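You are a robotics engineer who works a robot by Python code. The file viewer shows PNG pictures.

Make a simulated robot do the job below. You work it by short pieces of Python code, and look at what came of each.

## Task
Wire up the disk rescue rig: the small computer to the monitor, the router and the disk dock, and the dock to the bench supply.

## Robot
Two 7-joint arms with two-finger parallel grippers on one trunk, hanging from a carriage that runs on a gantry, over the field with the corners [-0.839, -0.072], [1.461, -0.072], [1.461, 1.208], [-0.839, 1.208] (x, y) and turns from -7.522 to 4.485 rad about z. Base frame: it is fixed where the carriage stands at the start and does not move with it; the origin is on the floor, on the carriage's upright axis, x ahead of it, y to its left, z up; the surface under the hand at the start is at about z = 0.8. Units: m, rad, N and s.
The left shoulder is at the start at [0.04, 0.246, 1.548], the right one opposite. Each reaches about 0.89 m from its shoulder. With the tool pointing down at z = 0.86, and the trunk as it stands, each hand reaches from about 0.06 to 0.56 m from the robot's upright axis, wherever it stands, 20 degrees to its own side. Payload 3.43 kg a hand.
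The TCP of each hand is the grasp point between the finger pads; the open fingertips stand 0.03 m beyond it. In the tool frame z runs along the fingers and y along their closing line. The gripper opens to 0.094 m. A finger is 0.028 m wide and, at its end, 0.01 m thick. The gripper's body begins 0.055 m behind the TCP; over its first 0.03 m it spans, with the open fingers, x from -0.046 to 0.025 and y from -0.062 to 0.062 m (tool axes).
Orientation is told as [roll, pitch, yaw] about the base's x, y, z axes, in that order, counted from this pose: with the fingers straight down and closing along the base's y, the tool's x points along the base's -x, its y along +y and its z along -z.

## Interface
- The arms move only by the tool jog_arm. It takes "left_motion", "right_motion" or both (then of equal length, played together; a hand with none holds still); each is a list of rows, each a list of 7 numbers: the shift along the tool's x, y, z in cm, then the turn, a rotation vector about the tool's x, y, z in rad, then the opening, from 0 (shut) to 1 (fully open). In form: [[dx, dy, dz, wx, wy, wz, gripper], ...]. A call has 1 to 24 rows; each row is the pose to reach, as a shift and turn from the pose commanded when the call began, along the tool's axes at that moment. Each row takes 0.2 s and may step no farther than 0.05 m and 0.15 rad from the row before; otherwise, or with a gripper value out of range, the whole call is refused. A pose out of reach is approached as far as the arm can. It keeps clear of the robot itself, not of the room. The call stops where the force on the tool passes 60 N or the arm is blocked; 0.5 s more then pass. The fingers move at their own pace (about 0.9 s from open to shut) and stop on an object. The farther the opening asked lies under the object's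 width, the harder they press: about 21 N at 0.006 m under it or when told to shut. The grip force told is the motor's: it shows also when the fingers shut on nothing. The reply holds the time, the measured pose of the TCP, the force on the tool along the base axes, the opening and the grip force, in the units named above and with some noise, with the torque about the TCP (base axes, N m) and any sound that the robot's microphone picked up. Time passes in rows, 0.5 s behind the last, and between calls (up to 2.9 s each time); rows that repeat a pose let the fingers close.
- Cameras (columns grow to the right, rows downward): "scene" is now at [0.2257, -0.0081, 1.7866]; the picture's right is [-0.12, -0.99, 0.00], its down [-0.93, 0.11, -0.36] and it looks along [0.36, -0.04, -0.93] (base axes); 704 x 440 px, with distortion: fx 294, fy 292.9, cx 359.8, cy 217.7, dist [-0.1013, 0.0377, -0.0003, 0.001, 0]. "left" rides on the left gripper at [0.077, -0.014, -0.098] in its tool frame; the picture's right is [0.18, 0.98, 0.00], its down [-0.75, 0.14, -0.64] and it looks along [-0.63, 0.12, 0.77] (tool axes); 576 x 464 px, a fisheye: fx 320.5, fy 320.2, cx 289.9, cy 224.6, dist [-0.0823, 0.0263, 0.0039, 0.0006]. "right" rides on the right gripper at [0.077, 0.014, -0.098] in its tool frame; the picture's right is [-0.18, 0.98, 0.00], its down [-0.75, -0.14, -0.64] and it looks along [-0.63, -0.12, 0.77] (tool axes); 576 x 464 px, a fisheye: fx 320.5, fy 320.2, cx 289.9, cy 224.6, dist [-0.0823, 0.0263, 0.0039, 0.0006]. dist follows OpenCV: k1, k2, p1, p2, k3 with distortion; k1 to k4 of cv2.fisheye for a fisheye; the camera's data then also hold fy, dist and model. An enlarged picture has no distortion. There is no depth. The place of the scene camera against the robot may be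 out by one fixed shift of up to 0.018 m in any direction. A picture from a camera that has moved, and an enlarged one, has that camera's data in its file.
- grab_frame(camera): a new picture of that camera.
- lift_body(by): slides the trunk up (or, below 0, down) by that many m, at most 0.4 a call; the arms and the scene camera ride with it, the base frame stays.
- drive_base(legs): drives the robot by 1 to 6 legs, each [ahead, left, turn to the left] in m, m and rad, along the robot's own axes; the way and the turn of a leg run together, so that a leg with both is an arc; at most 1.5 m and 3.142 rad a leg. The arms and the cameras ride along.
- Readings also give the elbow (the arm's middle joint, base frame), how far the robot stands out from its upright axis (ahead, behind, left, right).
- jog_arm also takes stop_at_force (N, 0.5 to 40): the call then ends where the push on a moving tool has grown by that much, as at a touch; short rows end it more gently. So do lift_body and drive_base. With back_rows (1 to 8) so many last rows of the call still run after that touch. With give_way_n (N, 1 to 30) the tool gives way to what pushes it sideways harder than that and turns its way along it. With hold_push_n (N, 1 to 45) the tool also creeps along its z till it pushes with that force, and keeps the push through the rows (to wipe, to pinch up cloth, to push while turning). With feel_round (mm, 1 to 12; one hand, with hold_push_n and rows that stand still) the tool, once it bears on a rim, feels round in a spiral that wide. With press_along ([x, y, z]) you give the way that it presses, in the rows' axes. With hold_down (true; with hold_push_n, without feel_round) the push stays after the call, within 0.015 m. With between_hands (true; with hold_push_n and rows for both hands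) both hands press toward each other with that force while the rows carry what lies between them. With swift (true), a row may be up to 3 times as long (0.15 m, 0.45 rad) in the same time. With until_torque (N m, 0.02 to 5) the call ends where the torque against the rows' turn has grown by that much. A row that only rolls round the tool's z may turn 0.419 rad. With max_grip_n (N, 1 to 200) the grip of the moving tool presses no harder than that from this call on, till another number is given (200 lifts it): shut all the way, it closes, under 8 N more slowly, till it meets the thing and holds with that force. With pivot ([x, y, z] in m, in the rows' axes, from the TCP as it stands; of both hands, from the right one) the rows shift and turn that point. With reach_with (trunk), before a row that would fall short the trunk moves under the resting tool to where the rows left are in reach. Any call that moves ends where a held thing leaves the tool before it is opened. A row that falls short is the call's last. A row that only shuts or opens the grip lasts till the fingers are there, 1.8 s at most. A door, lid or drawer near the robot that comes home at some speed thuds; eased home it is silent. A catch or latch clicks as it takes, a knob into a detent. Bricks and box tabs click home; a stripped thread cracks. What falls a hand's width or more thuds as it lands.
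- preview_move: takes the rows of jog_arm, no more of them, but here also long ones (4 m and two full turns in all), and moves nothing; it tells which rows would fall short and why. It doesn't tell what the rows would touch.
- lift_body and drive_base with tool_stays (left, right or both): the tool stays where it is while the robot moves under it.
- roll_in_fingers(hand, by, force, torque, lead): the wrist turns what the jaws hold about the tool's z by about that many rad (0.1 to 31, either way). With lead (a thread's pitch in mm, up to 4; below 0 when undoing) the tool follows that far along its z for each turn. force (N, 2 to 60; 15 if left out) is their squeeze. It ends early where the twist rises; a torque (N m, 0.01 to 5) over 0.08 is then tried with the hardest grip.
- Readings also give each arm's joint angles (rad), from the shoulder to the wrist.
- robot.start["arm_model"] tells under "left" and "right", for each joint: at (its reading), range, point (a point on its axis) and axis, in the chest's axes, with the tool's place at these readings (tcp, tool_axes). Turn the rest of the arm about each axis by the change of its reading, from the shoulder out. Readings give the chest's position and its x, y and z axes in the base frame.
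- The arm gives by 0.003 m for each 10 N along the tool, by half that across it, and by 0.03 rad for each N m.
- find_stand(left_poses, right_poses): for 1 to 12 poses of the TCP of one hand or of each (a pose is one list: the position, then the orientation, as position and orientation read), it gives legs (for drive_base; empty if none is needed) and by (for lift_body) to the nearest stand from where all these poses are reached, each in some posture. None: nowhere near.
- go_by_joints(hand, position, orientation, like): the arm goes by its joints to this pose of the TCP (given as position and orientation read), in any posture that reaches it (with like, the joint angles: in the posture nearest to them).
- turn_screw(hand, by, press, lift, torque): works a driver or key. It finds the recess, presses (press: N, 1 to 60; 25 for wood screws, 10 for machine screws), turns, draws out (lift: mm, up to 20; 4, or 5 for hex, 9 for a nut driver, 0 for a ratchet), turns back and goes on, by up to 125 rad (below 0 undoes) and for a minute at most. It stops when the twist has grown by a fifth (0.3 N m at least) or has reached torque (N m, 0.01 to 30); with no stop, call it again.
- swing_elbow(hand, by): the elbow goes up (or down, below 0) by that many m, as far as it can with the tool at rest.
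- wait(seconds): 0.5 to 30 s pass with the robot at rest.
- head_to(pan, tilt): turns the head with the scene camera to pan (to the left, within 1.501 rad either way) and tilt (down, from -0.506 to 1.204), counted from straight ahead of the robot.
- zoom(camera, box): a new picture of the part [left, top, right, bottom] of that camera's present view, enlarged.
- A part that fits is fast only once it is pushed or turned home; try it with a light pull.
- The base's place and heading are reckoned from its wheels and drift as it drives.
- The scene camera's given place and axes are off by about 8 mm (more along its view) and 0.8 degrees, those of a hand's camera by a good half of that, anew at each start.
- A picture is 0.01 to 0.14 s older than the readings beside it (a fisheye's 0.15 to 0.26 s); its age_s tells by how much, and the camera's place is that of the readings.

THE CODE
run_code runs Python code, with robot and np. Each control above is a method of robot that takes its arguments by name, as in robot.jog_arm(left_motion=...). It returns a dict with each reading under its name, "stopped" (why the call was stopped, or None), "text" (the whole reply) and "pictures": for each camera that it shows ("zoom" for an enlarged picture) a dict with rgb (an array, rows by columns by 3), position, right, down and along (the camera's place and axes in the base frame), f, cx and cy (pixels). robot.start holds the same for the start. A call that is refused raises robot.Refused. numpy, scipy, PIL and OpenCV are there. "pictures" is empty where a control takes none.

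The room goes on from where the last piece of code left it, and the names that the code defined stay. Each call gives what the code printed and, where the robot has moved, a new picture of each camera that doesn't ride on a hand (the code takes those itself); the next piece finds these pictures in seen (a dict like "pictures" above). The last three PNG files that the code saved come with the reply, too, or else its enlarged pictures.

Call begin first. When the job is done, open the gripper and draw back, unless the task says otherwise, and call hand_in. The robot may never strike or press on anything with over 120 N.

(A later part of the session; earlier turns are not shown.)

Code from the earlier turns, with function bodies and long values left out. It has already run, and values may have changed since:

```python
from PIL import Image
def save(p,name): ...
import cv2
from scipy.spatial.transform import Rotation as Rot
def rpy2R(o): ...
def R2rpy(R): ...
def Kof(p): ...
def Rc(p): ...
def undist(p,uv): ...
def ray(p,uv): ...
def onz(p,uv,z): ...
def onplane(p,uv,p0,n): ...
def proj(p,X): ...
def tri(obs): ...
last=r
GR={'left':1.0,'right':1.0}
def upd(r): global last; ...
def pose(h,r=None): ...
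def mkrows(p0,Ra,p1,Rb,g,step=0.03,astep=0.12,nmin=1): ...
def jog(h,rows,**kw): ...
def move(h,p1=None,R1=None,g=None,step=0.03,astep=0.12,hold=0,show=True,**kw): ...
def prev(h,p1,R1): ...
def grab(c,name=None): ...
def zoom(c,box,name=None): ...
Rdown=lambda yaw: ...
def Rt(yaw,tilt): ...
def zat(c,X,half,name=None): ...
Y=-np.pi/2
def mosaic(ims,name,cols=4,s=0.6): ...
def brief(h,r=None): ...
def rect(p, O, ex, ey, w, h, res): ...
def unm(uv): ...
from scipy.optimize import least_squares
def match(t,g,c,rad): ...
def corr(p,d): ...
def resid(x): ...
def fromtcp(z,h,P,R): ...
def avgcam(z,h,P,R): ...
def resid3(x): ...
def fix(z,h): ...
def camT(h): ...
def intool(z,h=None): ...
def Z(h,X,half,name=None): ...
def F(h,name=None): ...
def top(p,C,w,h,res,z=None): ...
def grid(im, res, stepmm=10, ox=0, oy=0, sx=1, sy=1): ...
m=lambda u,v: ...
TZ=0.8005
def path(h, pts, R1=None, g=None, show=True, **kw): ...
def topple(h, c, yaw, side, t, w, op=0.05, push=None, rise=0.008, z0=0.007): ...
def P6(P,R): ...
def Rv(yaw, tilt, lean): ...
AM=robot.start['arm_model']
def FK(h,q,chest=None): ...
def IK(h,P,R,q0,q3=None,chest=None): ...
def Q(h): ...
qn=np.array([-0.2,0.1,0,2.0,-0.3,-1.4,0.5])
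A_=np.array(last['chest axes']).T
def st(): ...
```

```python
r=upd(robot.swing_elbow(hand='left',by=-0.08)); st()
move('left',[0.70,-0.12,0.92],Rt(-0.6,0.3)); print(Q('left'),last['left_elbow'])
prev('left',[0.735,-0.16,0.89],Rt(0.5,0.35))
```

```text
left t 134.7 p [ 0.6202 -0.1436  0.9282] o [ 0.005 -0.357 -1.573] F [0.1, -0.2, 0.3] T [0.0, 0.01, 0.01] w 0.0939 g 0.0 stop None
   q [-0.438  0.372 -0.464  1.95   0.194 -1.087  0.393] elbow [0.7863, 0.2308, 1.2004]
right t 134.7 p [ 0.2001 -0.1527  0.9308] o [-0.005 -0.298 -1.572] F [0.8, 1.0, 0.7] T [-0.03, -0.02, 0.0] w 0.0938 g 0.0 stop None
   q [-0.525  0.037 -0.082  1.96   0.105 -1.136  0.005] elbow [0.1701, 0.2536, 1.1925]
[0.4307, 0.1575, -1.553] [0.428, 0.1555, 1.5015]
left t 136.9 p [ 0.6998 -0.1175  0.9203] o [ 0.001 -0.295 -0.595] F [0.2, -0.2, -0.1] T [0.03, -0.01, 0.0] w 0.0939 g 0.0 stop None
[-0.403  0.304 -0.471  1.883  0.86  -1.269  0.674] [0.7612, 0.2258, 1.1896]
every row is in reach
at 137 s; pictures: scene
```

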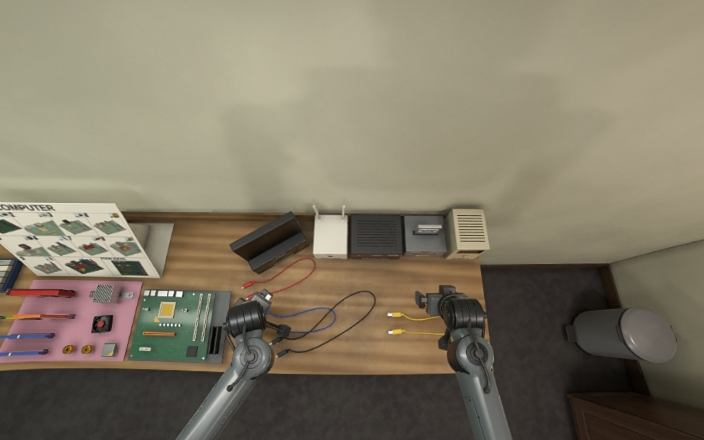

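```python
move('left',[0.765,-0.150,0.89],Rt(0.5,0.0),g=0.42,hold=2); print(Q('left'),last['left_elbow'])
def lookplug(h,c,yaw,z,half=70,w=0.08,name='a.png',gain=1.0):
    zz=Z(h,[c[0],c[1],z],half); ex=np.array([np.cos(yaw),np.sin(yaw),0]); ey=np.array([np.sin(yaw),-np.cos(yaw),0])
    im=rect(zz,[c[0],c[1],z],ex,ey,w,w*0.75,0.0001)[0]
    im=grid(cv2.convertScaleAbs(im,alpha=gain),0.0001,5,0,0,1,-1)
    Image.fromarray(im).save(name); return zz
zz=lookplug('left',(0.7595,-0.157),0.5,TZ+0.007); F('left','b.png');
```

```text
left t 139.4 p [ 0.7641 -0.1511  0.8886] o [ 0.    -0.001  0.498] F [-0.1, 0.6, -0.3] T [0.0, 0.02, -0.02] w 0.039 g 0.0 stop None
[-0.171 -0.204  0.284  1.646  0.787 -1.361  0.958] [0.6153, 0.1481, 1.1669]
at 139 s; pictures: scene, a.png, b.png
```

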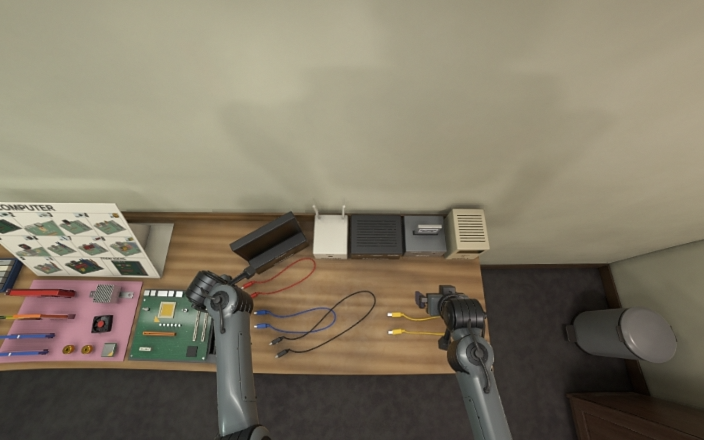

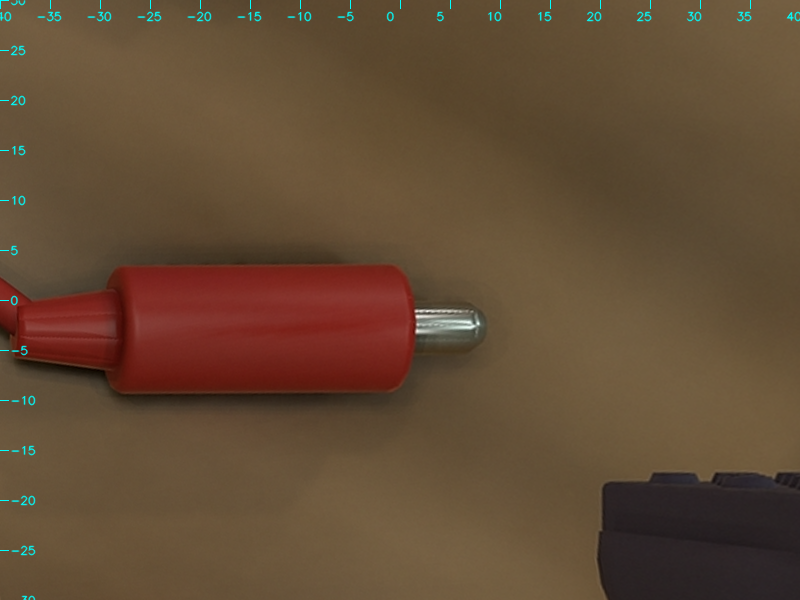

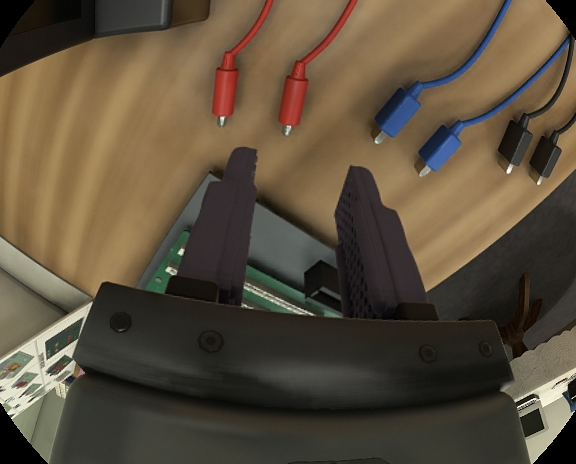

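```python
up=np.array([0,0,1.])
def fw(yaw): return np.array([np.cos(yaw),np.sin(yaw),0])
def lf(yaw): return np.array([-np.sin(yaw),np.cos(yaw),0])
def settle(h,P,R,tol=0.0007,atol=0.006,n=3,**kw):
    for i in range(n):
        p,r_=pose(h)
        if np.linalg.norm(p-P)<tol and np.linalg.norm(Rot.from_matrix(r_@R.T).as_rotvec())<atol: break
        r=move(h,P,R,show=False,**kw)
        if r['stopped']: break
    brief(h)
def grip(h,g,n=3,**kw):
    r=jog(h,[[0,0,0,0,0,0,g]]*n,**kw); brief(h); return r
def pickA(h,front,yaw,op,ov=0.008):
    R=Rt(yaw,0); P=np.array([front[0],front[1],TZ+0.0315])+fw(yaw)*(0.014-ov)
    move(h,P+up*0.025,R,g=op/0.094,show=False)
    move(h,P+up*0.004,R,step=0.006,stop_at_force=4,show=False)
    settle(h,P,R,step=0.002,stop_at_force=4)
    return P,R
fr=np.array([0.7595,-0.157,0])+fw(0.5)*-0.0003+lf(0.5)*-0.0028
P,R=pickA('left',fr,0.5,0.028)
def toolview(h,C,ex,ey,w,hh,res=0.0001,half=60,gain=1.0,zz=None):
    P,R=pose(h); zz=zz or Z(h,P+R@np.array(C),half)
    im=rect(intool(zz),C,ex,ey,w,hh,res)[0]
    return grid(cv2.convertScaleAbs(im,alpha=gain),res,5,np.dot(C,ex),np.dot(C,ey),1,1)
Image.fromarray(toolview('left',[0.015,0,0.0245],[-1,0,0],[0,-1,0],0.08,0.05)).save('a.png')
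```

```text
left t 144.8 p [ 0.7673 -0.1541  0.832 ] o [-0.004  0.     0.506] F [0.2, -0.7, -0.1] T [0.02, -0.01, -0.01] w 0.0281 g 0.1 stop None
at 145 s; pictures: scene, a.png
```

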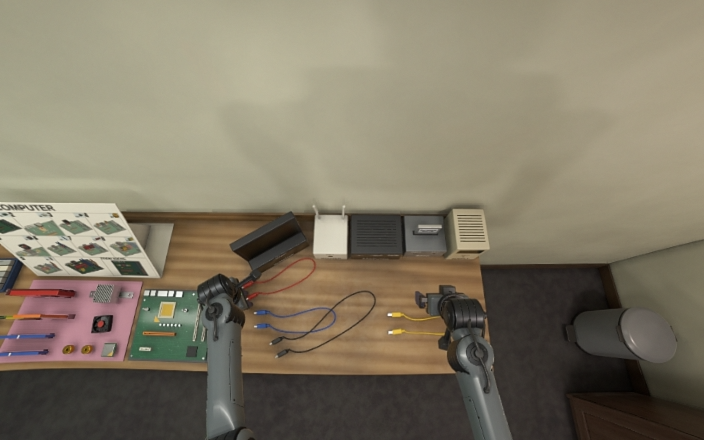

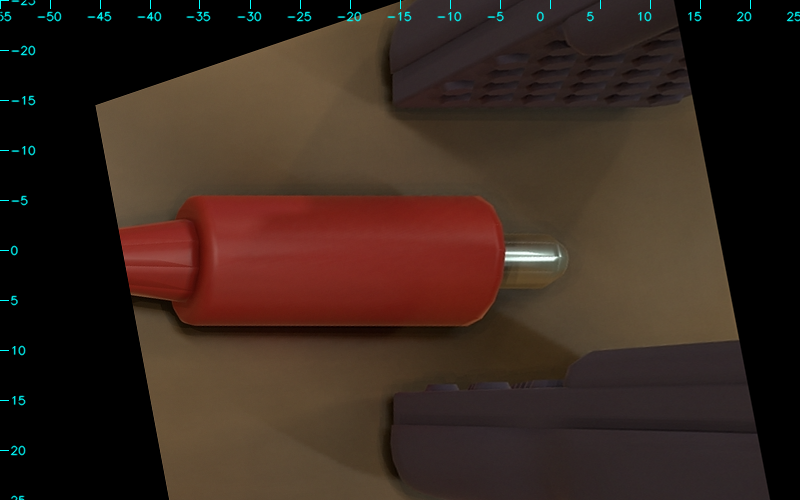

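```python
P0_=pose('left')[0]
move('left',P0_-fw(0.5)*0.002-lf(0.5)*0.0007,R)
grip('left',0,4)
move('left',pose('left')[0]+up*0.05,R,step=0.01)
Image.fromarray(toolview('left',[0.015,0,0.0245],[-1,0,0],[0,-1,0],0.08,0.05,half=70)).save('a.png'); F('left','b.png');
```

```text
left t 145.2 p [ 0.7664 -0.1572  0.8312] o [ 0.005 -0.003  0.504] F [-0.2, -0.5, -0.2] T [0.04, 0.03, -0.01] w 0.0281 g 0.0 stop None
left t 146.6 p [ 0.7664 -0.1567  0.8311] o [0.006 0.002 0.499] F [-1.0, 0.0, 0.0] T [-0.01, 0.02, 0.04] w 0.0117 g 21.0 stop None
left t 148.2 p [ 0.7665 -0.1563  0.8816] o [0.006 0.002 0.499] F [-0.7, -0.8, 0.7] T [-0.01, -0.02, 0.01] w 0.0117 g 20.7 stop None
at 148 s; pictures: scene, a.png, b.png
```

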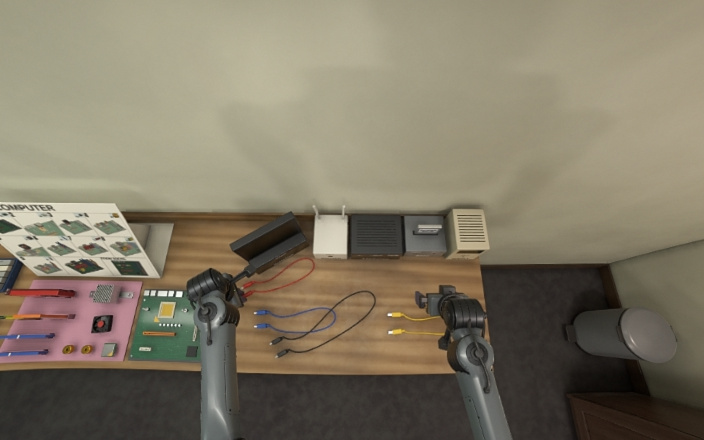

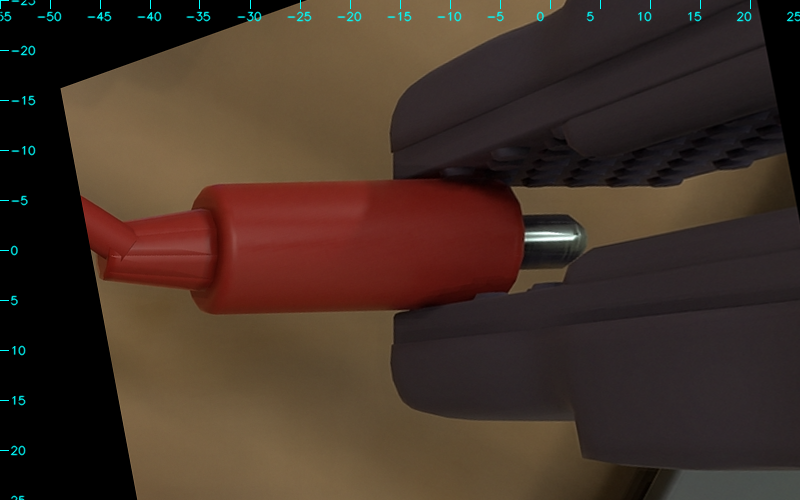

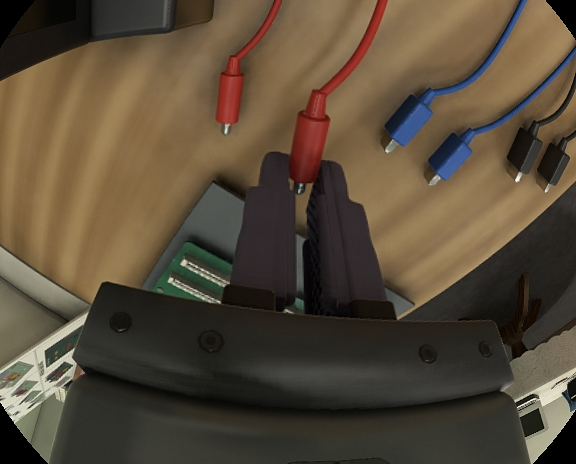

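```python
def goplug(h,Pf,R,front,**kw):
    return move(h,np.array(Pf)-R@np.array(front),R,**kw)
fA=np.array([0.0055,0,0.024])
move('right',[0.20,-0.17,0.95],Rt(Y,0.3),show=False)
goplug('left',[0.72,-0.14,0.92],Rt(0.3,0),fA,step=0.02,astep=0.08)
goplug('left',[0.62,-0.15,0.94],Rt(-0.7,0),fA,step=0.02,astep=0.08); print(Q('left'))
goplug('left',[0.52,-0.18,0.94],Rt(Y,0),fA,step=0.02,astep=0.08); print(Q('left'))
HO=np.array([0.42,-0.18,0.92])
prev('left',HO-Rv(Y,0,-np.pi/4)@fA,Rv(Y,0,-np.pi/4))
F('left','a.png');
```

```text
left t 150.5 p [ 0.7263 -0.137   0.9468] o [0.002 0.005 0.302] F [-0.2, 0.1, -1.0] T [0.0, 0.01, -0.03] w 0.0117 g 20.8 stop None
left t 153.6 p [ 0.6247 -0.1531  0.9627] o [-0.001  0.    -0.698] F [-0.1, -0.2, 0.1] T [0.02, -0.01, 0.01] w 0.0117 g 21.1 stop None
[-0.337  0.056 -0.168  1.946 -0.065 -1.604  1.098]
left t 156.2 p [ 0.519  -0.1861  0.9632] o [ 0.002  0.006 -1.579] F [0.5, -0.6, 0.7] T [-0.04, -0.02, -0.02] w 0.0117 g 21.1 stop None
[-0.134  0.028 -0.384  1.768 -0.351 -1.646  0.712]
every row is in reach
at 156 s; pictures: scene, a.png
```

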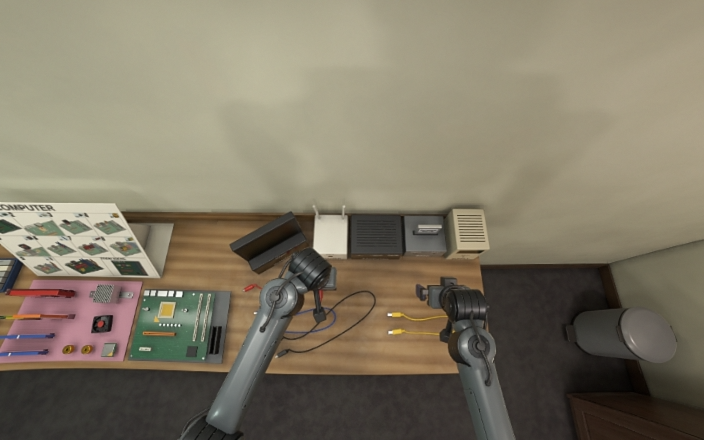

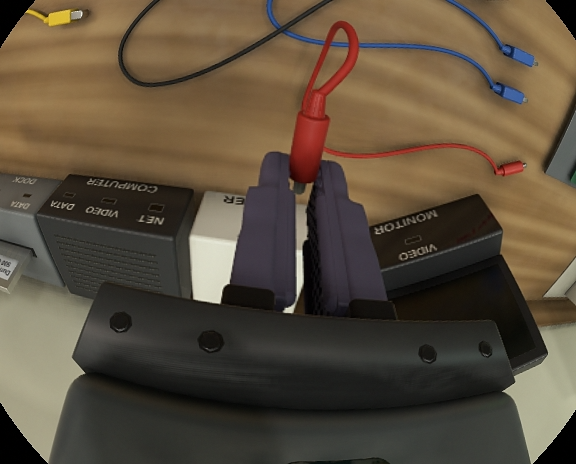

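```python
RA=Rv(Y,0,-np.pi/4)
goplug('left',HO,RA,fA,step=0.02,astep=0.08); print(Q('left'),last['left_elbow'])
def Bpose(A,B,fA,tilt,d,zt=0.020):
    PA,RA_=pose(A); front=PA+RA_@fA; X=-RA_[:,0]
    sg=1 if A=='left' else -1
    RB=Rot.from_rotvec(X*sg*np.pi/2).as_matrix()@Rot.from_rotvec(-RA_[:,1]*tilt).as_matrix()@RA_
    return front-X*d-RB[:,2]*zt,RB,front,X
PB,RB,front,X=Bpose('left','right',fA,0.35,0.028)
print(PB,R2rpy(RB),R2rpy(Rv(Y,0.35,np.pi/4)))
prev('right',PB-RB[:,2]*0.06,RB)
move('right',PB-RB[:,2]*0.10,RB,g=0.034/0.094)
move('right',PB-RB[:,2]*0.05,RB,step=0.015,hold=1); print(Q('right'),last['right_elbow'])
F('left','a.png');F('right','b.png');
```

```text
left t 161.7 p [ 0.4375 -0.1861  0.9385] o [-0.786 -0.007 -1.564] F [0.7, 0.1, 0.1] T [-0.03, -0.03, -0.03] w 0.0117 g 21.2 stop None
[-0.049 -0.068 -0.014  1.403 -1.321 -0.827  1.239] [0.653, 0.103, 1.1629]
[ 0.407  -0.146   0.9345] [ 0.8179 -0.2518 -1.8169] [ 0.8166 -0.2449 -1.8234]
every row is in reach
right t 164.5 p [ 0.3393 -0.111   1.    ] o [ 0.824 -0.255 -1.816] F [0.3, -0.3, 0.4] T [0.03, 0.02, 0.04] w 0.034 g 0.1 stop None
right t 165.9 p [ 0.3748 -0.1294  0.9683] o [ 0.817 -0.25  -1.82 ] F [0.5, 0.6, -0.7] T [-0.02, -0.01, -0.01] w 0.034 g 0.1 stop None
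[-0.508  0.059 -0.045  1.887 -0.904 -0.588  1.056] [0.1594, 0.2501, 1.191]
at 166 s; pictures: scene, a.png, b.png
```

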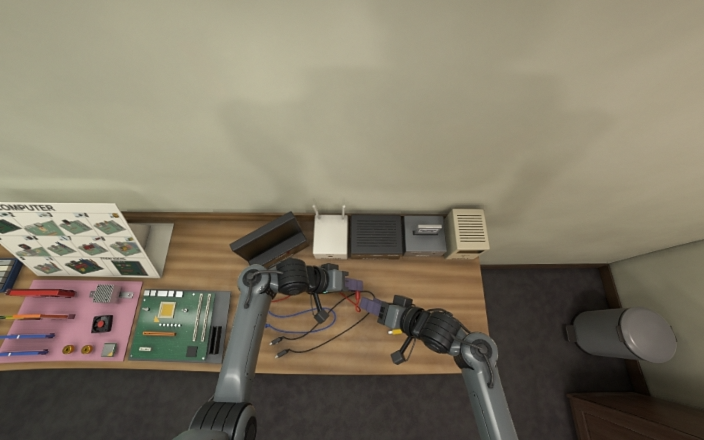

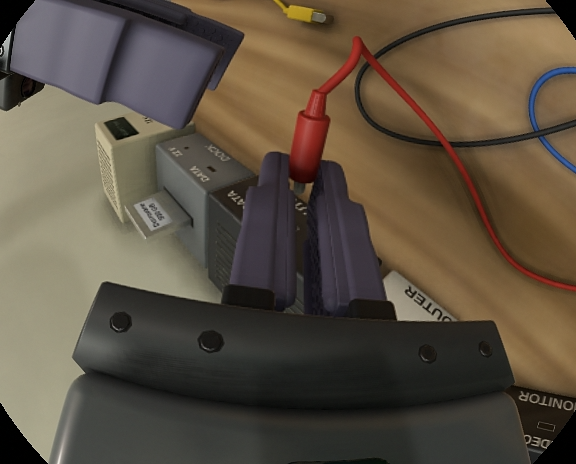

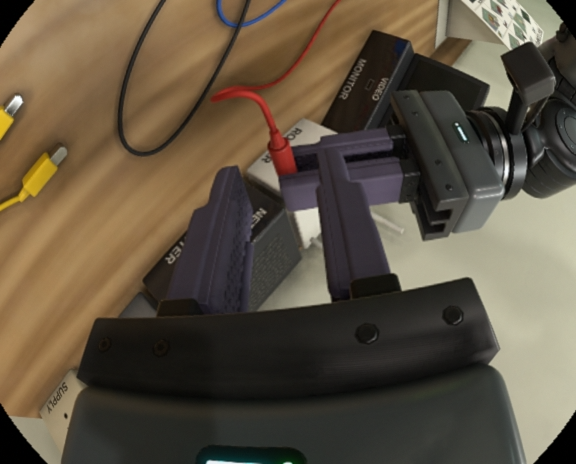

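```python
def boxlines(c0,c1):
    c=[np.array([x,y,z]) for x in (c0[0],c1[0]) for y in (c0[1],c1[1]) for z in (c0[2],c1[2])]
    return [(c[i],c[j]) for i in range(8) for j in range(i+1,8) if bin(i^j).count('1')==1]
def cyllines(x0,x1,r,n=16):
    a=np.linspace(0,2*np.pi,n+1); L=[]
    for x in (x0,x1): L+=[(np.array([x,r*np.cos(a[i]),r*np.sin(a[i])]),np.array([x,r*np.cos(a[i+1]),r*np.sin(a[i+1])])) for i in range(n)]
    return L
def draw(im,p,lines,O,M,col=(0,255,0)):
    for a,b in lines:
        uv=proj(p,[O+M@a,O+M@b]); 
        if np.abs(uv).max()<5000: cv2.line(im,tuple(int(v) for v in np.round(uv[0]*16)),tuple(int(v) for v in np.round(uv[1]*16)),col,1,cv2.LINE_AA,4)
    return im
# plug frame: origin body front centre, X forward, Y wide, Z thin
MODEL={'red':cyllines(-0.0285,0,0.0065)+cyllines(0,0.008,0.0027)}
def fingers(h):
    w=last[h+'_width']/2
    return boxlines((-0.014,w,0.0),(0.014,w+0.01,0.03))+boxlines((-0.014,-w,0.0),(0.014,-w-0.01,0.03))
def both(kind,O,M,half=60,name='a.png',gain=1.2,fing=True):
    ims=[];zs={}
    for h in ('left','right'):
        z=Z(h,O-M[:,0]*0.012,half); zs[h]=z; im=cv2.convertScaleAbs(z['rgb'],alpha=gain)
        draw(im,z,MODEL[kind],O,M)
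        if fing:
            o='left' if h=='right' else 'right'; draw(im,z,fingers(o),*pose(o),col=(255,255,0))
        ims.append(im)
    mosaic(ims,name,cols=2,s=1); return zs
move('right',PB-RB[:,2]*0.025,RB,step=0.01,hold=1)
PA,RA_=pose('left'); zs=both('red',PA+RA_@fA,RA_@np.diag([-1,1,-1]),half=75)
```

```text
right t 170.0 p [ 0.3891 -0.1366  0.9515] o [ 0.817 -0.25  -1.82 ] F [0.3, -0.4, -0.4] T [0.01, 0.01, 0.0] w 0.034 g 0.0 stop None
at 170 s; pictures: scene, a.png
```

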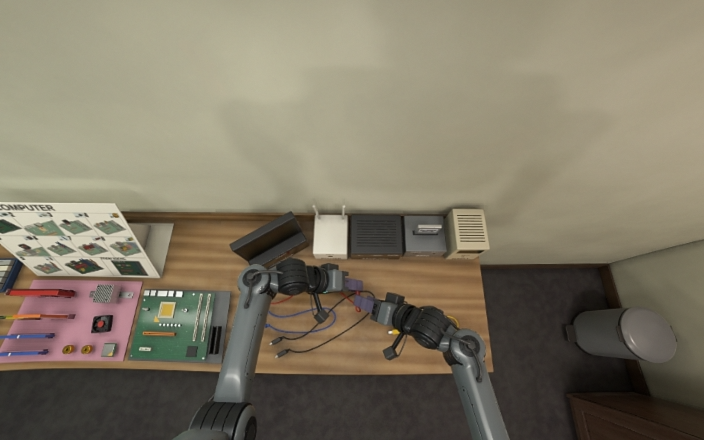

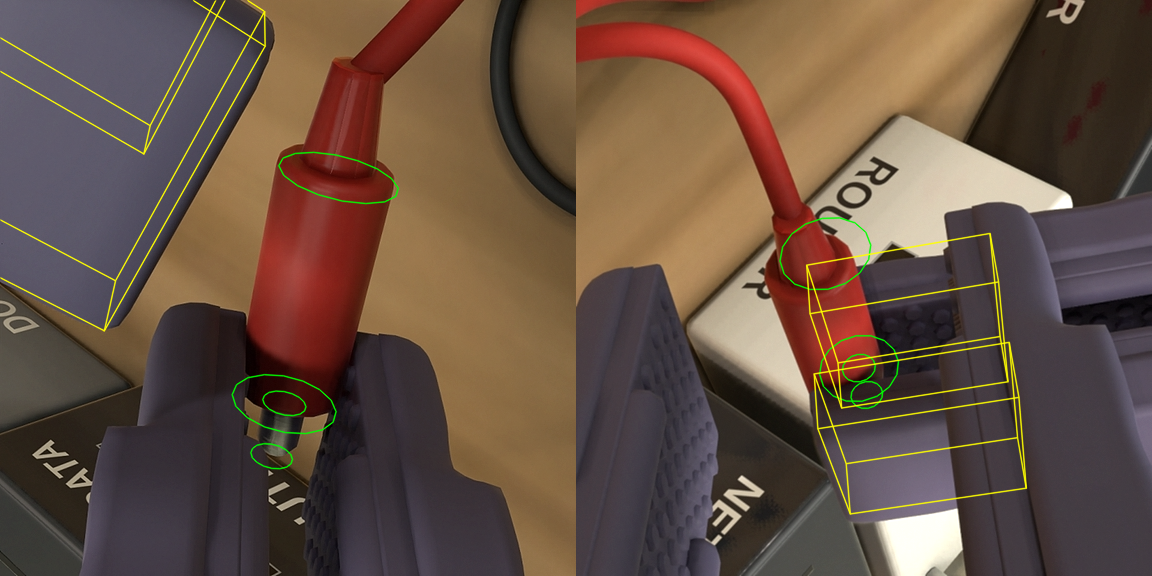

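```python
for a,b in (((335,172),(234,270)),((358,70),(218,219))):
    Xp,e=tri([(zs['left'],a),(zs['right'],b)]); print(Xp,e,'inA',RA_.T@(Xp-PA),'inB target',RB.T@(Xp-PB))
print(RB.T@(front-X*0.0285-PB))
```

```text
[ 0.4189 -0.1531  0.9191] [0.8, 0.8] inA [ 0.0329 -0.0007  0.0266] inB target [-0.0001 -0.0025  0.0206]
[ 0.4188 -0.1425  0.9192] [0.77, 0.77] inA [ 0.0436 -0.0008  0.0265] inB target [ 0.0099 -0.0024  0.0169]
[0.0005 0.     0.0198]
at 170 s; pictures: none, as the robot has not moved
```

```python
PB2=PB+RB[:,1]*-0.0025
move('right',PB2-RB[:,2]*0.012,RB,step=0.005,stop_at_force=4,show=False)
move('right',PB2,RB,step=0.003,stop_at_force=4)
settle('right',PB2,RB,step=0.002,stop_at_force=4); brief('left')
PA,RA_=pose('left'); fA2=np.array([0.0045,-0.0007,0.0262]); zs=both('red',PA+RA_@fA2,RA_@np.diag([-1,1,-1]),half=75)
```

```text
right t 175.4 p [ 0.4068 -0.1451  0.9325] o [ 0.821 -0.256 -1.82 ] F [0.1, 0.2, 0.0] T [0.01, 0.02, -0.01] w 0.034 g 0.0 stop None
right t 177.3 p [ 0.4056 -0.1457  0.9344] o [ 0.818 -0.248 -1.82 ] F [1.0, 0.1, 0.6] T [0.03, 0.01, 0.0] w 0.034 g 0.1 stop None
left t 177.3 p [ 0.4387 -0.1858  0.9377] o [-0.784 -0.006 -1.564] F [0.5, 0.6, -0.9] T [-0.01, -0.01, 0.06] w 0.0116 g 20.6 stop None
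at 177 s; pictures: scene, a.png
```

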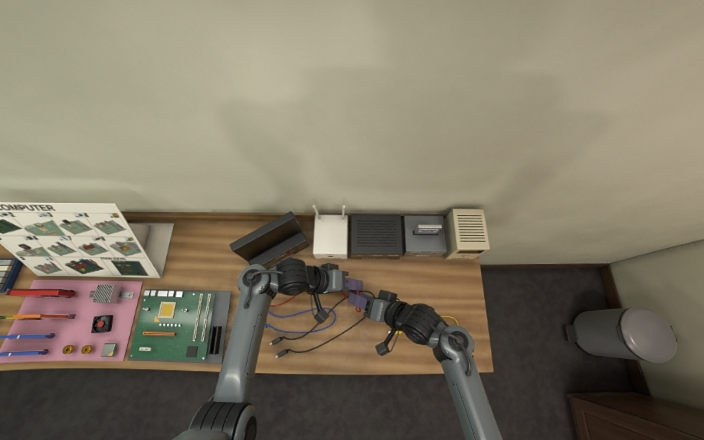

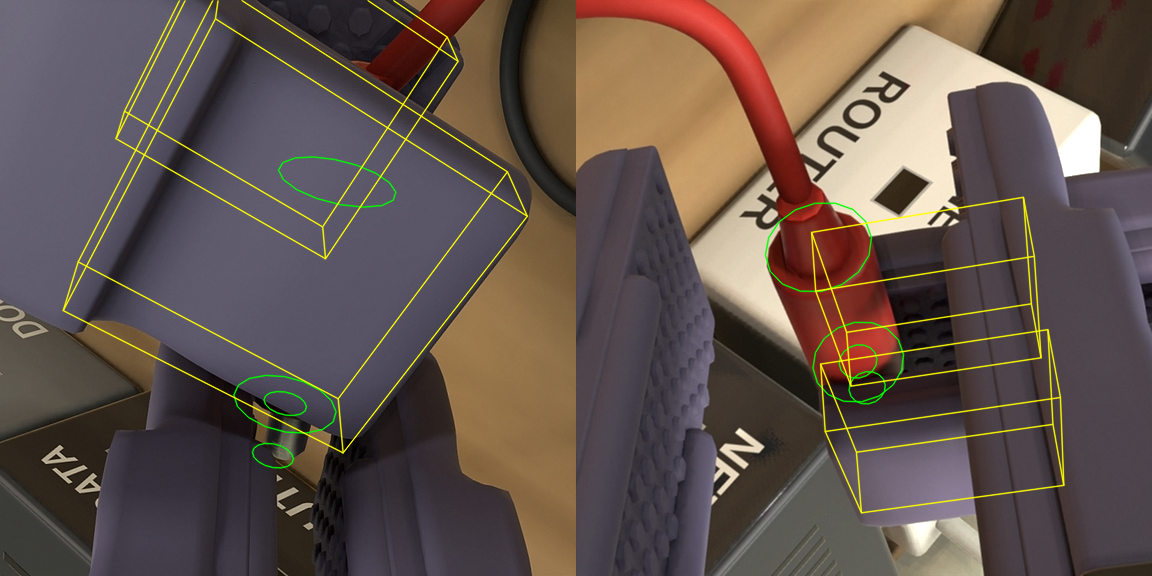

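```python
Pb,Rb=pose('right')
print('B front corner in A',RA_.T@(Pb+Rb@np.array([-0.014,0.0065,0.03])-PA))
grip('right',0.02/0.094,3)
grip('right',0,4); brief('left')
```

```text
B front corner in A [0.0169 0.0023 0.019 ]
right t 181.4 p [ 0.4054 -0.1458  0.9345] o [ 0.818 -0.248 -1.821] F [0.5, 0.0, 0.5] T [0.0, 0.0, 0.02] w 0.0198 g 0.0 stop None
right t 182.8 p [ 0.4054 -0.1457  0.9345] o [ 0.818 -0.248 -1.821] F [0.5, 1.1, -0.3] T [0.01, 0.03, -0.03] w 0.0118 g 21.0 stop None
left t 182.8 p [ 0.4386 -0.1859  0.9378] o [-0.781 -0.005 -1.565] F [0.7, 0.6, 0.0] T [0.02, -0.03, 0.03] w 0.0116 g 20.9 stop None
at 183 s; pictures: scene
```

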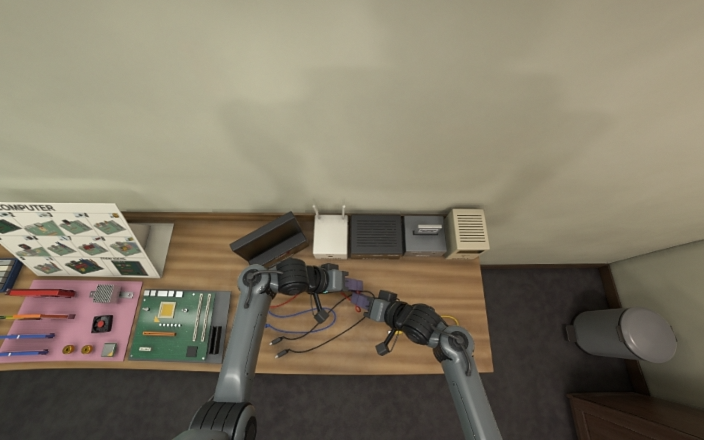

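```python
def release(A,op=0.034):
    grip(A,op/0.094,3)
    P,R=pose(A); move(A,P-R[:,0]*0.004,R,step=0.004,show=False)
    P,_=pose(A); move(A,P-R[:,2]*0.07,R,step=0.012,g=GR[A])
release('left')
def plugR(tilt): # plug axes in B's tool frame
    return rpy2R([0,-tilt,0]).T
tB=0.35; MB=plugR(tB); fB=np.array([0,0,0.0203])+MB[:,0]*0.0285
Pb,Rb=pose('right')
goplug('right',[0.36,-0.18,0.90],Rt(Y,tB),fB,step=0.02,astep=0.1,pivot=None) if False else None
goplug('right',[0.34,-0.18,0.89],Rt(Y,tB),fB,step=0.02,astep=0.1)
move('left',[0.47,-0.17,0.90],Rt(Y-1.2,0.45),g=1,hold=2); print(Q('left'),last['left_elbow'])
Pb,Rb=pose('right'); zs=both('red',Pb+Rb@fB,Rb@MB,half=50); F('left','b.png');
```

```text
left t 184.2 p [ 0.4385 -0.1859  0.9378] o [-0.781 -0.005 -1.565] F [0.2, 0.6, -1.1] T [0.01, 0.01, 0.01] w 0.0336 g 0.2 stop None
left t 186.4 p [ 0.4879 -0.1891  0.9864] o [-0.782 -0.005 -1.561] F [0.3, -0.6, -0.6] T [0.04, 0.02, -0.04] w 0.0336 g 0.0 stop None
right t 188.5 p [ 0.3398 -0.1439  0.9093] o [-0.005 -0.348 -1.566] F [0.3, 0.3, -0.4] T [0.0, -0.03, 0.05] w 0.0117 g 20.8 stop None
left t 191.3 p [ 0.4695 -0.1701  0.9009] o [ 0.    -0.449 -2.774] F [-0.3, -0.2, -0.7] T [0.0, -0.03, 0.02] w 0.0937 g 0.1 stop None
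[ 0.093  0.435 -0.831  1.62  -0.682 -0.752  0.342] [0.7974, 0.0711, 1.1864]
at 191 s; pictures: scene, a.png, b.png
```

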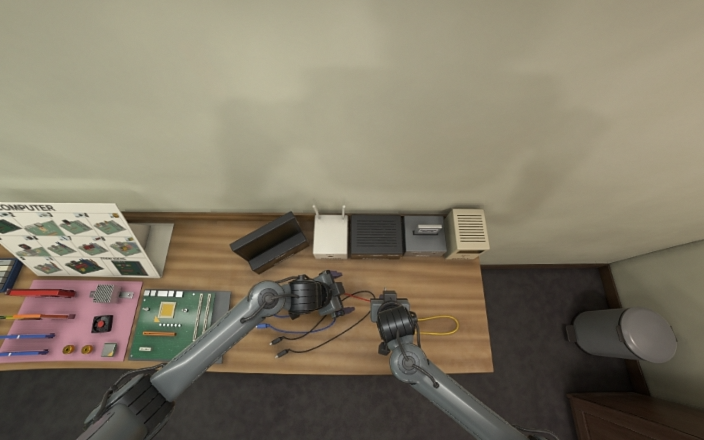

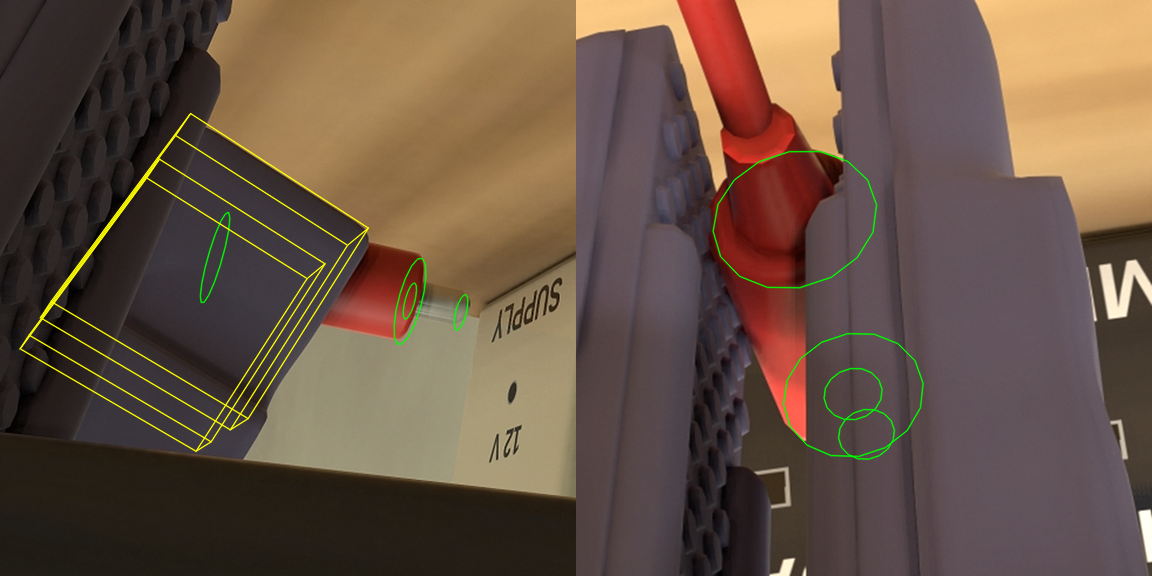

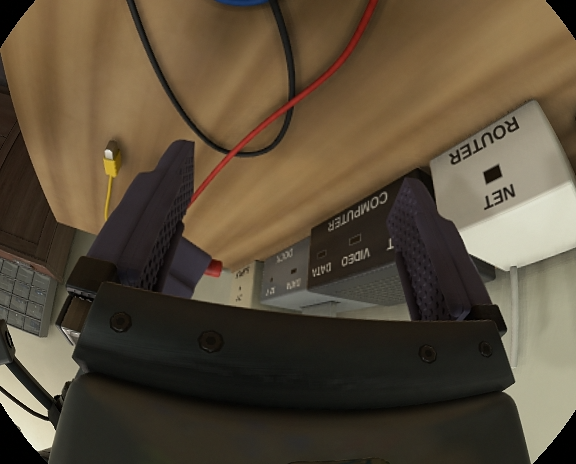

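```python
move('left',[0.52,-0.10,0.96],Rt(Y-0.6,0.3),show=False)
goplug('right',[0.20,-0.19,0.88],Rt(Y,tB),fB,step=0.02,stop_at_force=5)
sc=grab('scene','a.png')
goplug('right',[0.105,-0.21,0.875],Rt(Y,tB),fB,step=0.02,stop_at_force=5)
F('right','b.png');F('left','c.png');
```

```text
right t 199.0 p [ 0.1994 -0.1528  0.8991] o [ 0.006 -0.35  -1.575] F [0.0, 0.3, -0.3] T [0.01, 0.06, -0.02] w 0.0117 g 21.2 stop None
right t 203.4 p [ 0.1056 -0.1754  0.8937] o [-0.005 -0.348 -1.575] F [0.1, 0.0, 0.2] T [-0.03, 0.02, -0.01] w 0.0117 g 20.8 stop None
at 204 s; pictures: scene, a.png, b.png, c.png
```

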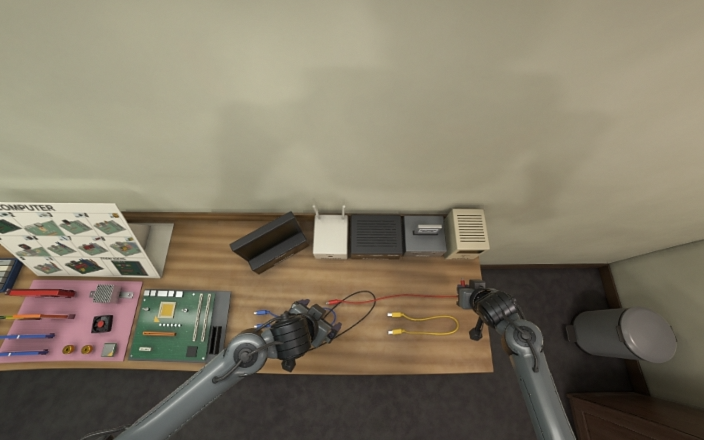

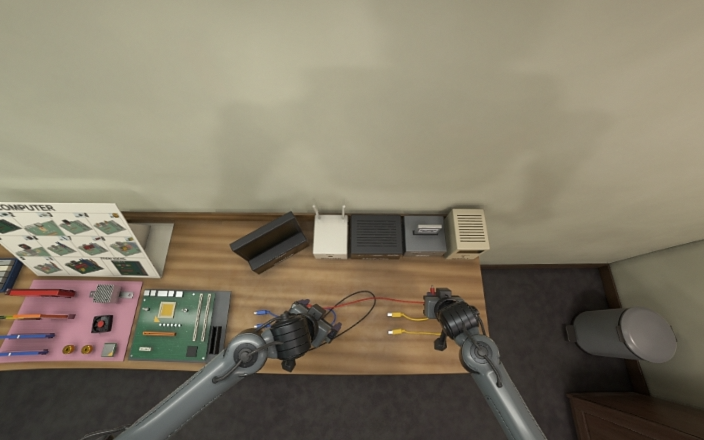

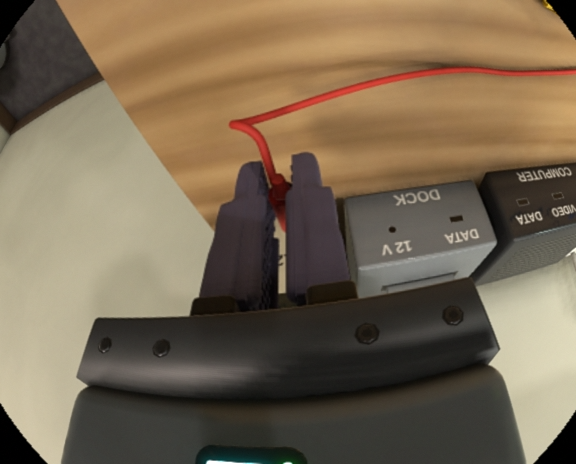

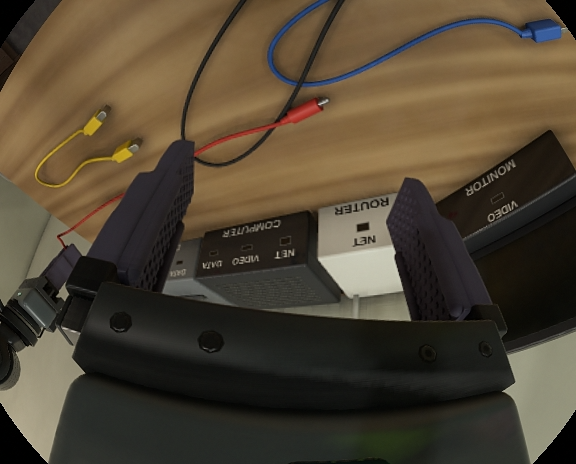

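```python
XS=np.array([0.0815,-0.2915,0.8405])
goplug('right',[0.135,-0.24,0.875],Rt(Y,tB),fB,step=0.02,hold=1)
zr=Z('right',XS,50)
move('left',[0.33,-0.17,0.92],Rt(Y-1.0,0.45),hold=1); print(Q('left'),last['left_elbow'])
goplug('right',[0.105,-0.235,0.86],Rt(Y,tB),fB,step=0.02,hold=1)
prev('left',[0.23,-0.20,0.885],Rt(Y-1.0,0.5))
move('left',[0.25,-0.195,0.89],Rt(Y-1.0,0.5),hold=1,step=0.015); print(Q('left'),last['left_elbow'])
zl=Z('left',XS,48); F('left','b.png')
def face(z,Xp,yaw,w=0.07,hh=0.06,res=0.0001,gain=1.0):
    return grid(cv2.convertScaleAbs(rect(z,Xp,-lf(yaw),-up,w,hh,res)[0],alpha=gain),res,5,0,0,-1,-1)
mosaic([face(zl,XS,Y),face(zr,XS,Y)],'a.png',cols=2,s=1)
```

```text
right t 204.9 p [ 0.1344 -0.2043  0.8949] o [-0.004 -0.358 -1.566] F [-0.8, -0.5, -0.3] T [0.02, -0.01, -0.01] w 0.0117 g 21.3 stop None
left t 207.2 p [ 0.332  -0.1721  0.9208] o [ 0.003 -0.451 -2.571] F [0.3, -0.2, 0.1] T [-0.03, -0.02, 0.03] w 0.0937 g 0.0 stop None
[ 0.175  0.166 -1.058  1.506 -0.34  -0.963  0.417] [0.7066, 0.043, 1.1727]
right t 208.0 p [ 0.1055 -0.1995  0.8781] o [ 0.004 -0.348 -1.568] F [0.2, -0.3, -0.3] T [0.01, 0.0, -0.05] w 0.0117 g 21.0 stop None
every row is in reach
left t 210.0 p [ 0.2502 -0.1932  0.8902] o [-0.004 -0.496 -2.567] F [-0.4, 0.0, 0.1] T [0.03, -0.01, -0.01] w 0.0937 g 0.1 stop None
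[ 0.278 -0.072 -1.143  1.124 -0.204 -0.798  0.358] [0.6252, 0.0119, 1.1816]
at 210 s; pictures: scene, b.png, a.png
```

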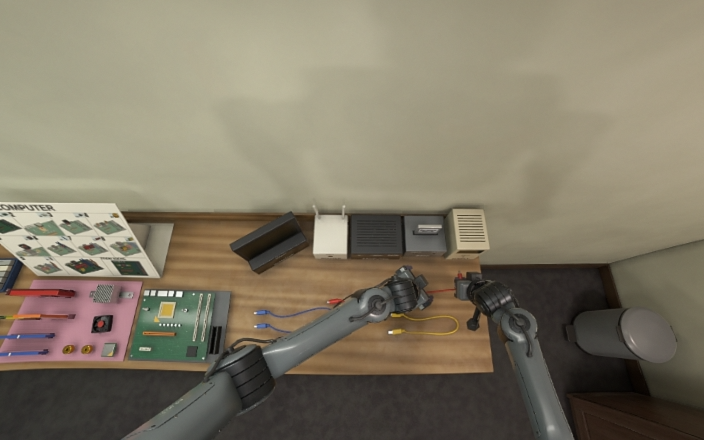

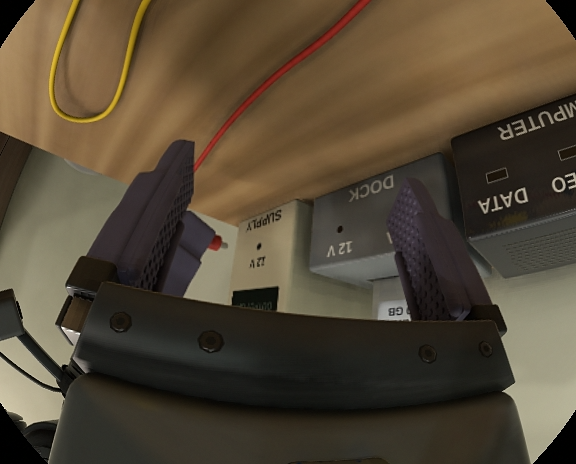

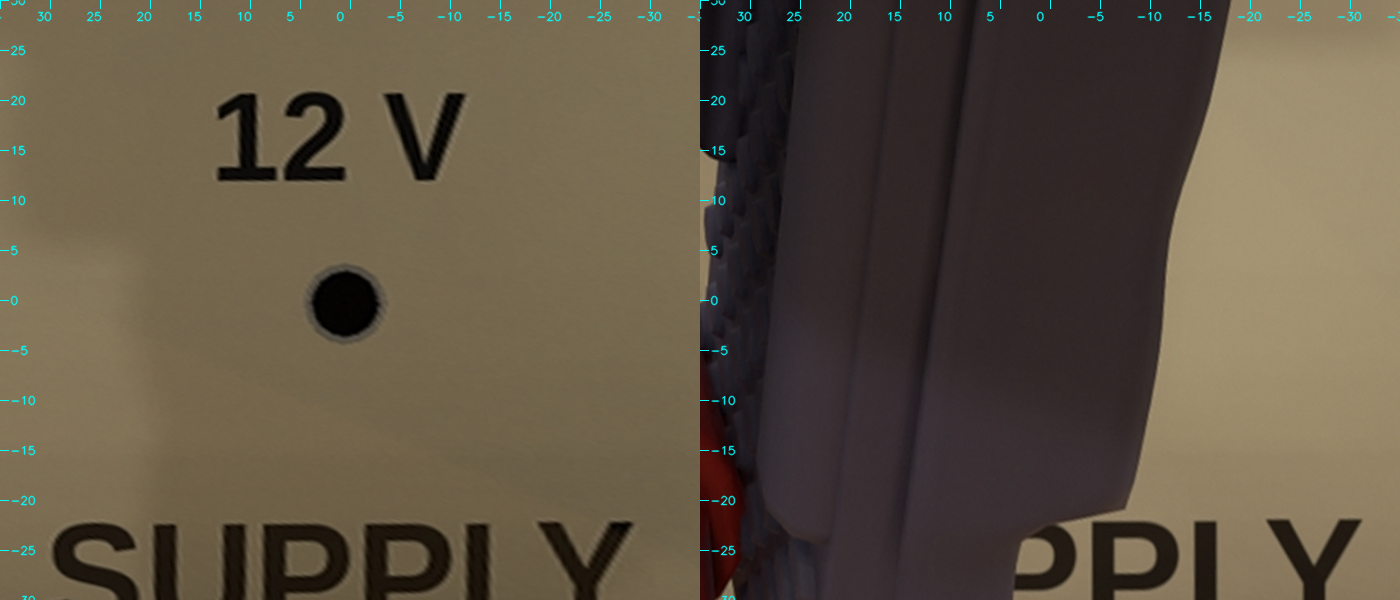

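```python
XS=np.array([0.079,-0.2935,0.8393])
RI=Rt(Y,tB); tipB=fB+MB[:,0]*0.0085
goplug('right',XS+[0,0.025,0.002],RI,tipB,step=0.01,show=False)
goplug('right',XS+[0,0.007,0.0],RI,tipB,step=0.004,stop_at_force=3)
settle('right',XS+[0,0.007,0.0]-RI@tipB,RI,step=0.003)
def check(kind,B,fB,MB,Xp,yaw,half=48,gain=1.3,name='a.png'):
    Pb,Rb=pose(B); O=Pb+Rb@fB; M=Rb@MB; ims=[];fs=[];zs={}
    for h in ('left','right'):
        z=Z(h,Xp-fw(yaw)*0.008,half if h!=B else 70); zs[h]=z; im=cv2.convertScaleAbs(z['rgb'],alpha=gain)
        draw(im,z,MODEL[kind],O,M)
        draw(im,z,[(np.array([0,-.01,0]),np.array([0,.01,0])),(np.array([0,0,-.01]),np.array([0,0,.01]))],Xp,Rot.from_euler('z',yaw).as_matrix(),col=(0,200,255))
        ims.append(np.pad(im[::-1,::-1],((0,0),(0,24),(0,0)))); fs.append(face(z,Xp,yaw,0.06,0.06,gain=gain))
    Image.fromarray(np.vstack([np.hstack(ims),np.hstack(fs)])).save(name); return zs
zs=check('red','right',fB,MB,XS,Y)
```

```text
right t 212.9 p [ 0.081  -0.2425  0.8579] o [-0.003 -0.35  -1.567] F [-0.3, 0.6, -0.4] T [0.0, -0.01, 0.01] w 0.0117 g 21.3 stop None
right t 214.6 p [ 0.08   -0.2414  0.8593] o [-0.003 -0.348 -1.575] F [0.2, 0.1, -0.3] T [0.04, -0.03, -0.02] w 0.0117 g 21.2 stop None
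at 215 s; pictures: scene, a.png
```

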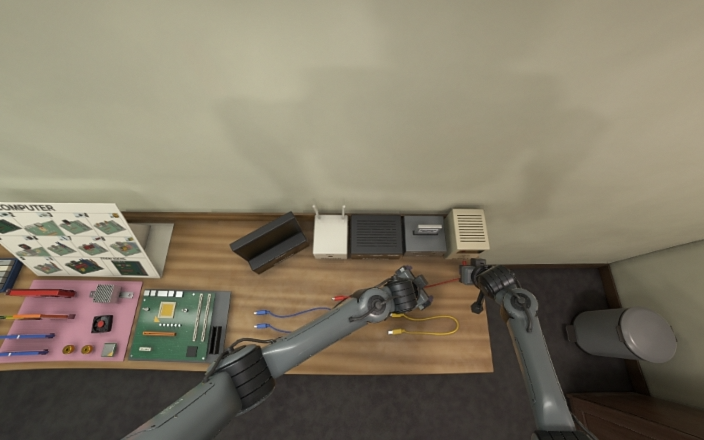

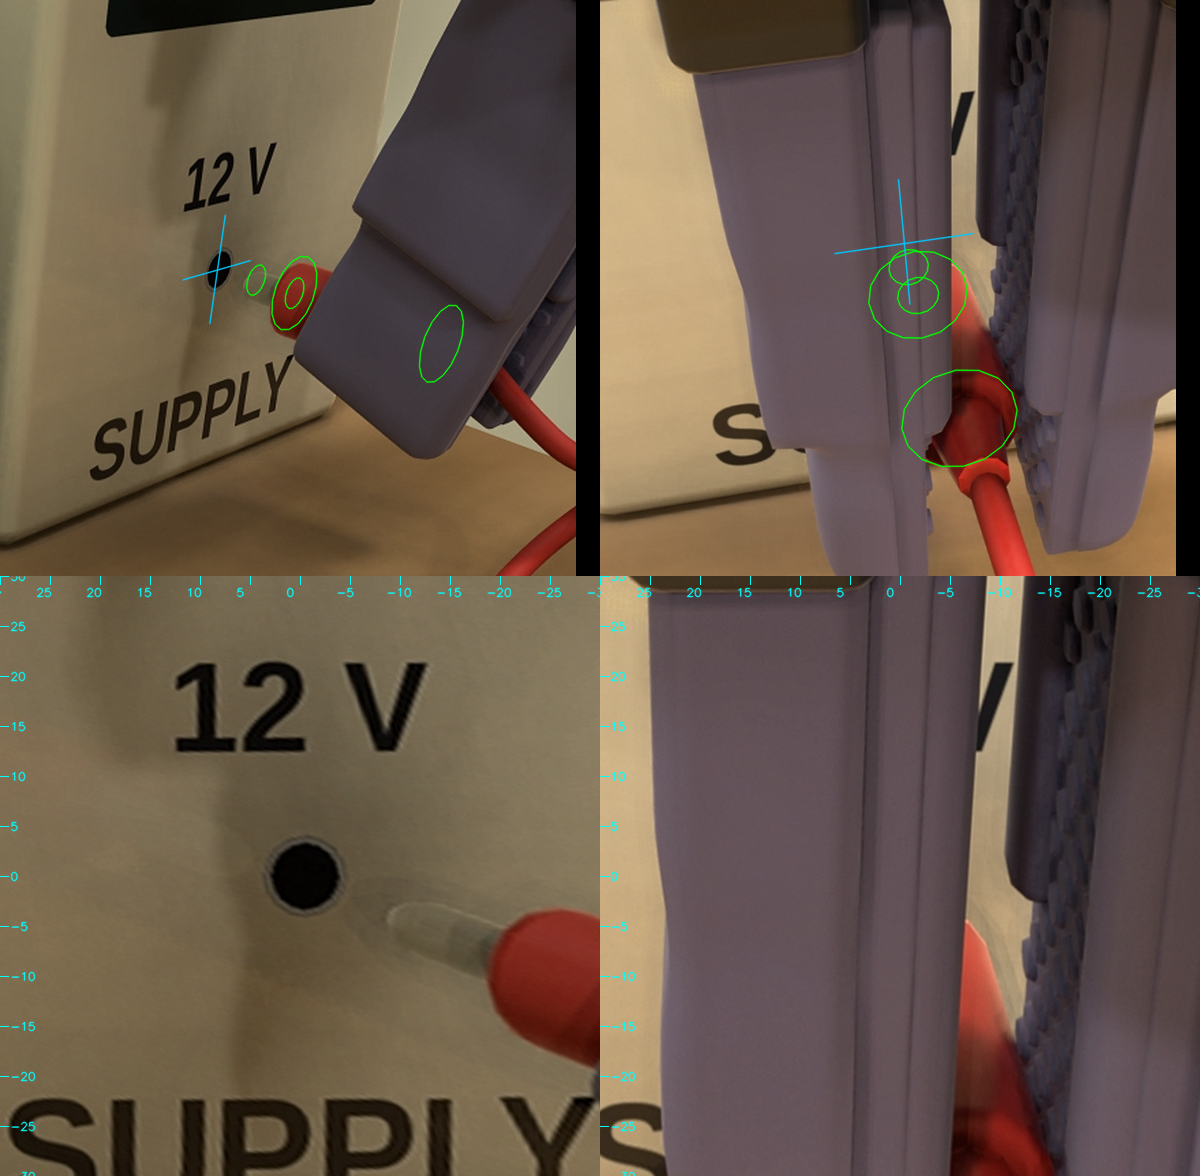

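```python
def tipnow(B,tip): P,R=pose(B); return P+R@tip
def nudge(h,d,step=0.001,**kw):
    P,R=pose(h); return move(h,P+np.array(d),R,step=step,**kw)
nudge('right',[0,-0.004,0.001],stop_at_force=4); print(tipnow('right',tipB))
z=Z('left',XS,48); a=face(z,XS,Y,0.06,0.04,gain=1.4)
nudge('right',[0,-0.008,0.0],stop_at_force=4); print(tipnow('right',tipB))
z=Z('left',XS,48); b=face(z,XS,Y,0.06,0.04,gain=1.4)
mosaic([a,b],'a.png',cols=2,s=1)
```

```text
right t 216.2 p [ 0.0795 -0.2463  0.8597] o [-0.003 -0.348 -1.576] F [0.0, 0.2, -0.1] T [0.02, 0.03, -0.03] w 0.0117 g 20.9 stop None
[ 0.0792 -0.2902  0.8405]
right t 217.4 p [ 0.0795 -0.2482  0.8593] o [-0.001 -0.348 -1.575] F [1.9, 0.1, 0.3] T [-0.03, 0.0, 0.09] w 0.012 g 20.8 stop stopped in row 3 (right hand): the force on the tool changed by as much as was asked; the commanded pose now lies on the row's line, as far along as the tool got
   >> stopped in row 3 (right hand): the force on the tool changed by as much as was asked; the commanded pose now lies on the row's line, as far along as the tool got
[ 0.0793 -0.2921  0.8401]
at 217 s; pictures: scene, a.png
```

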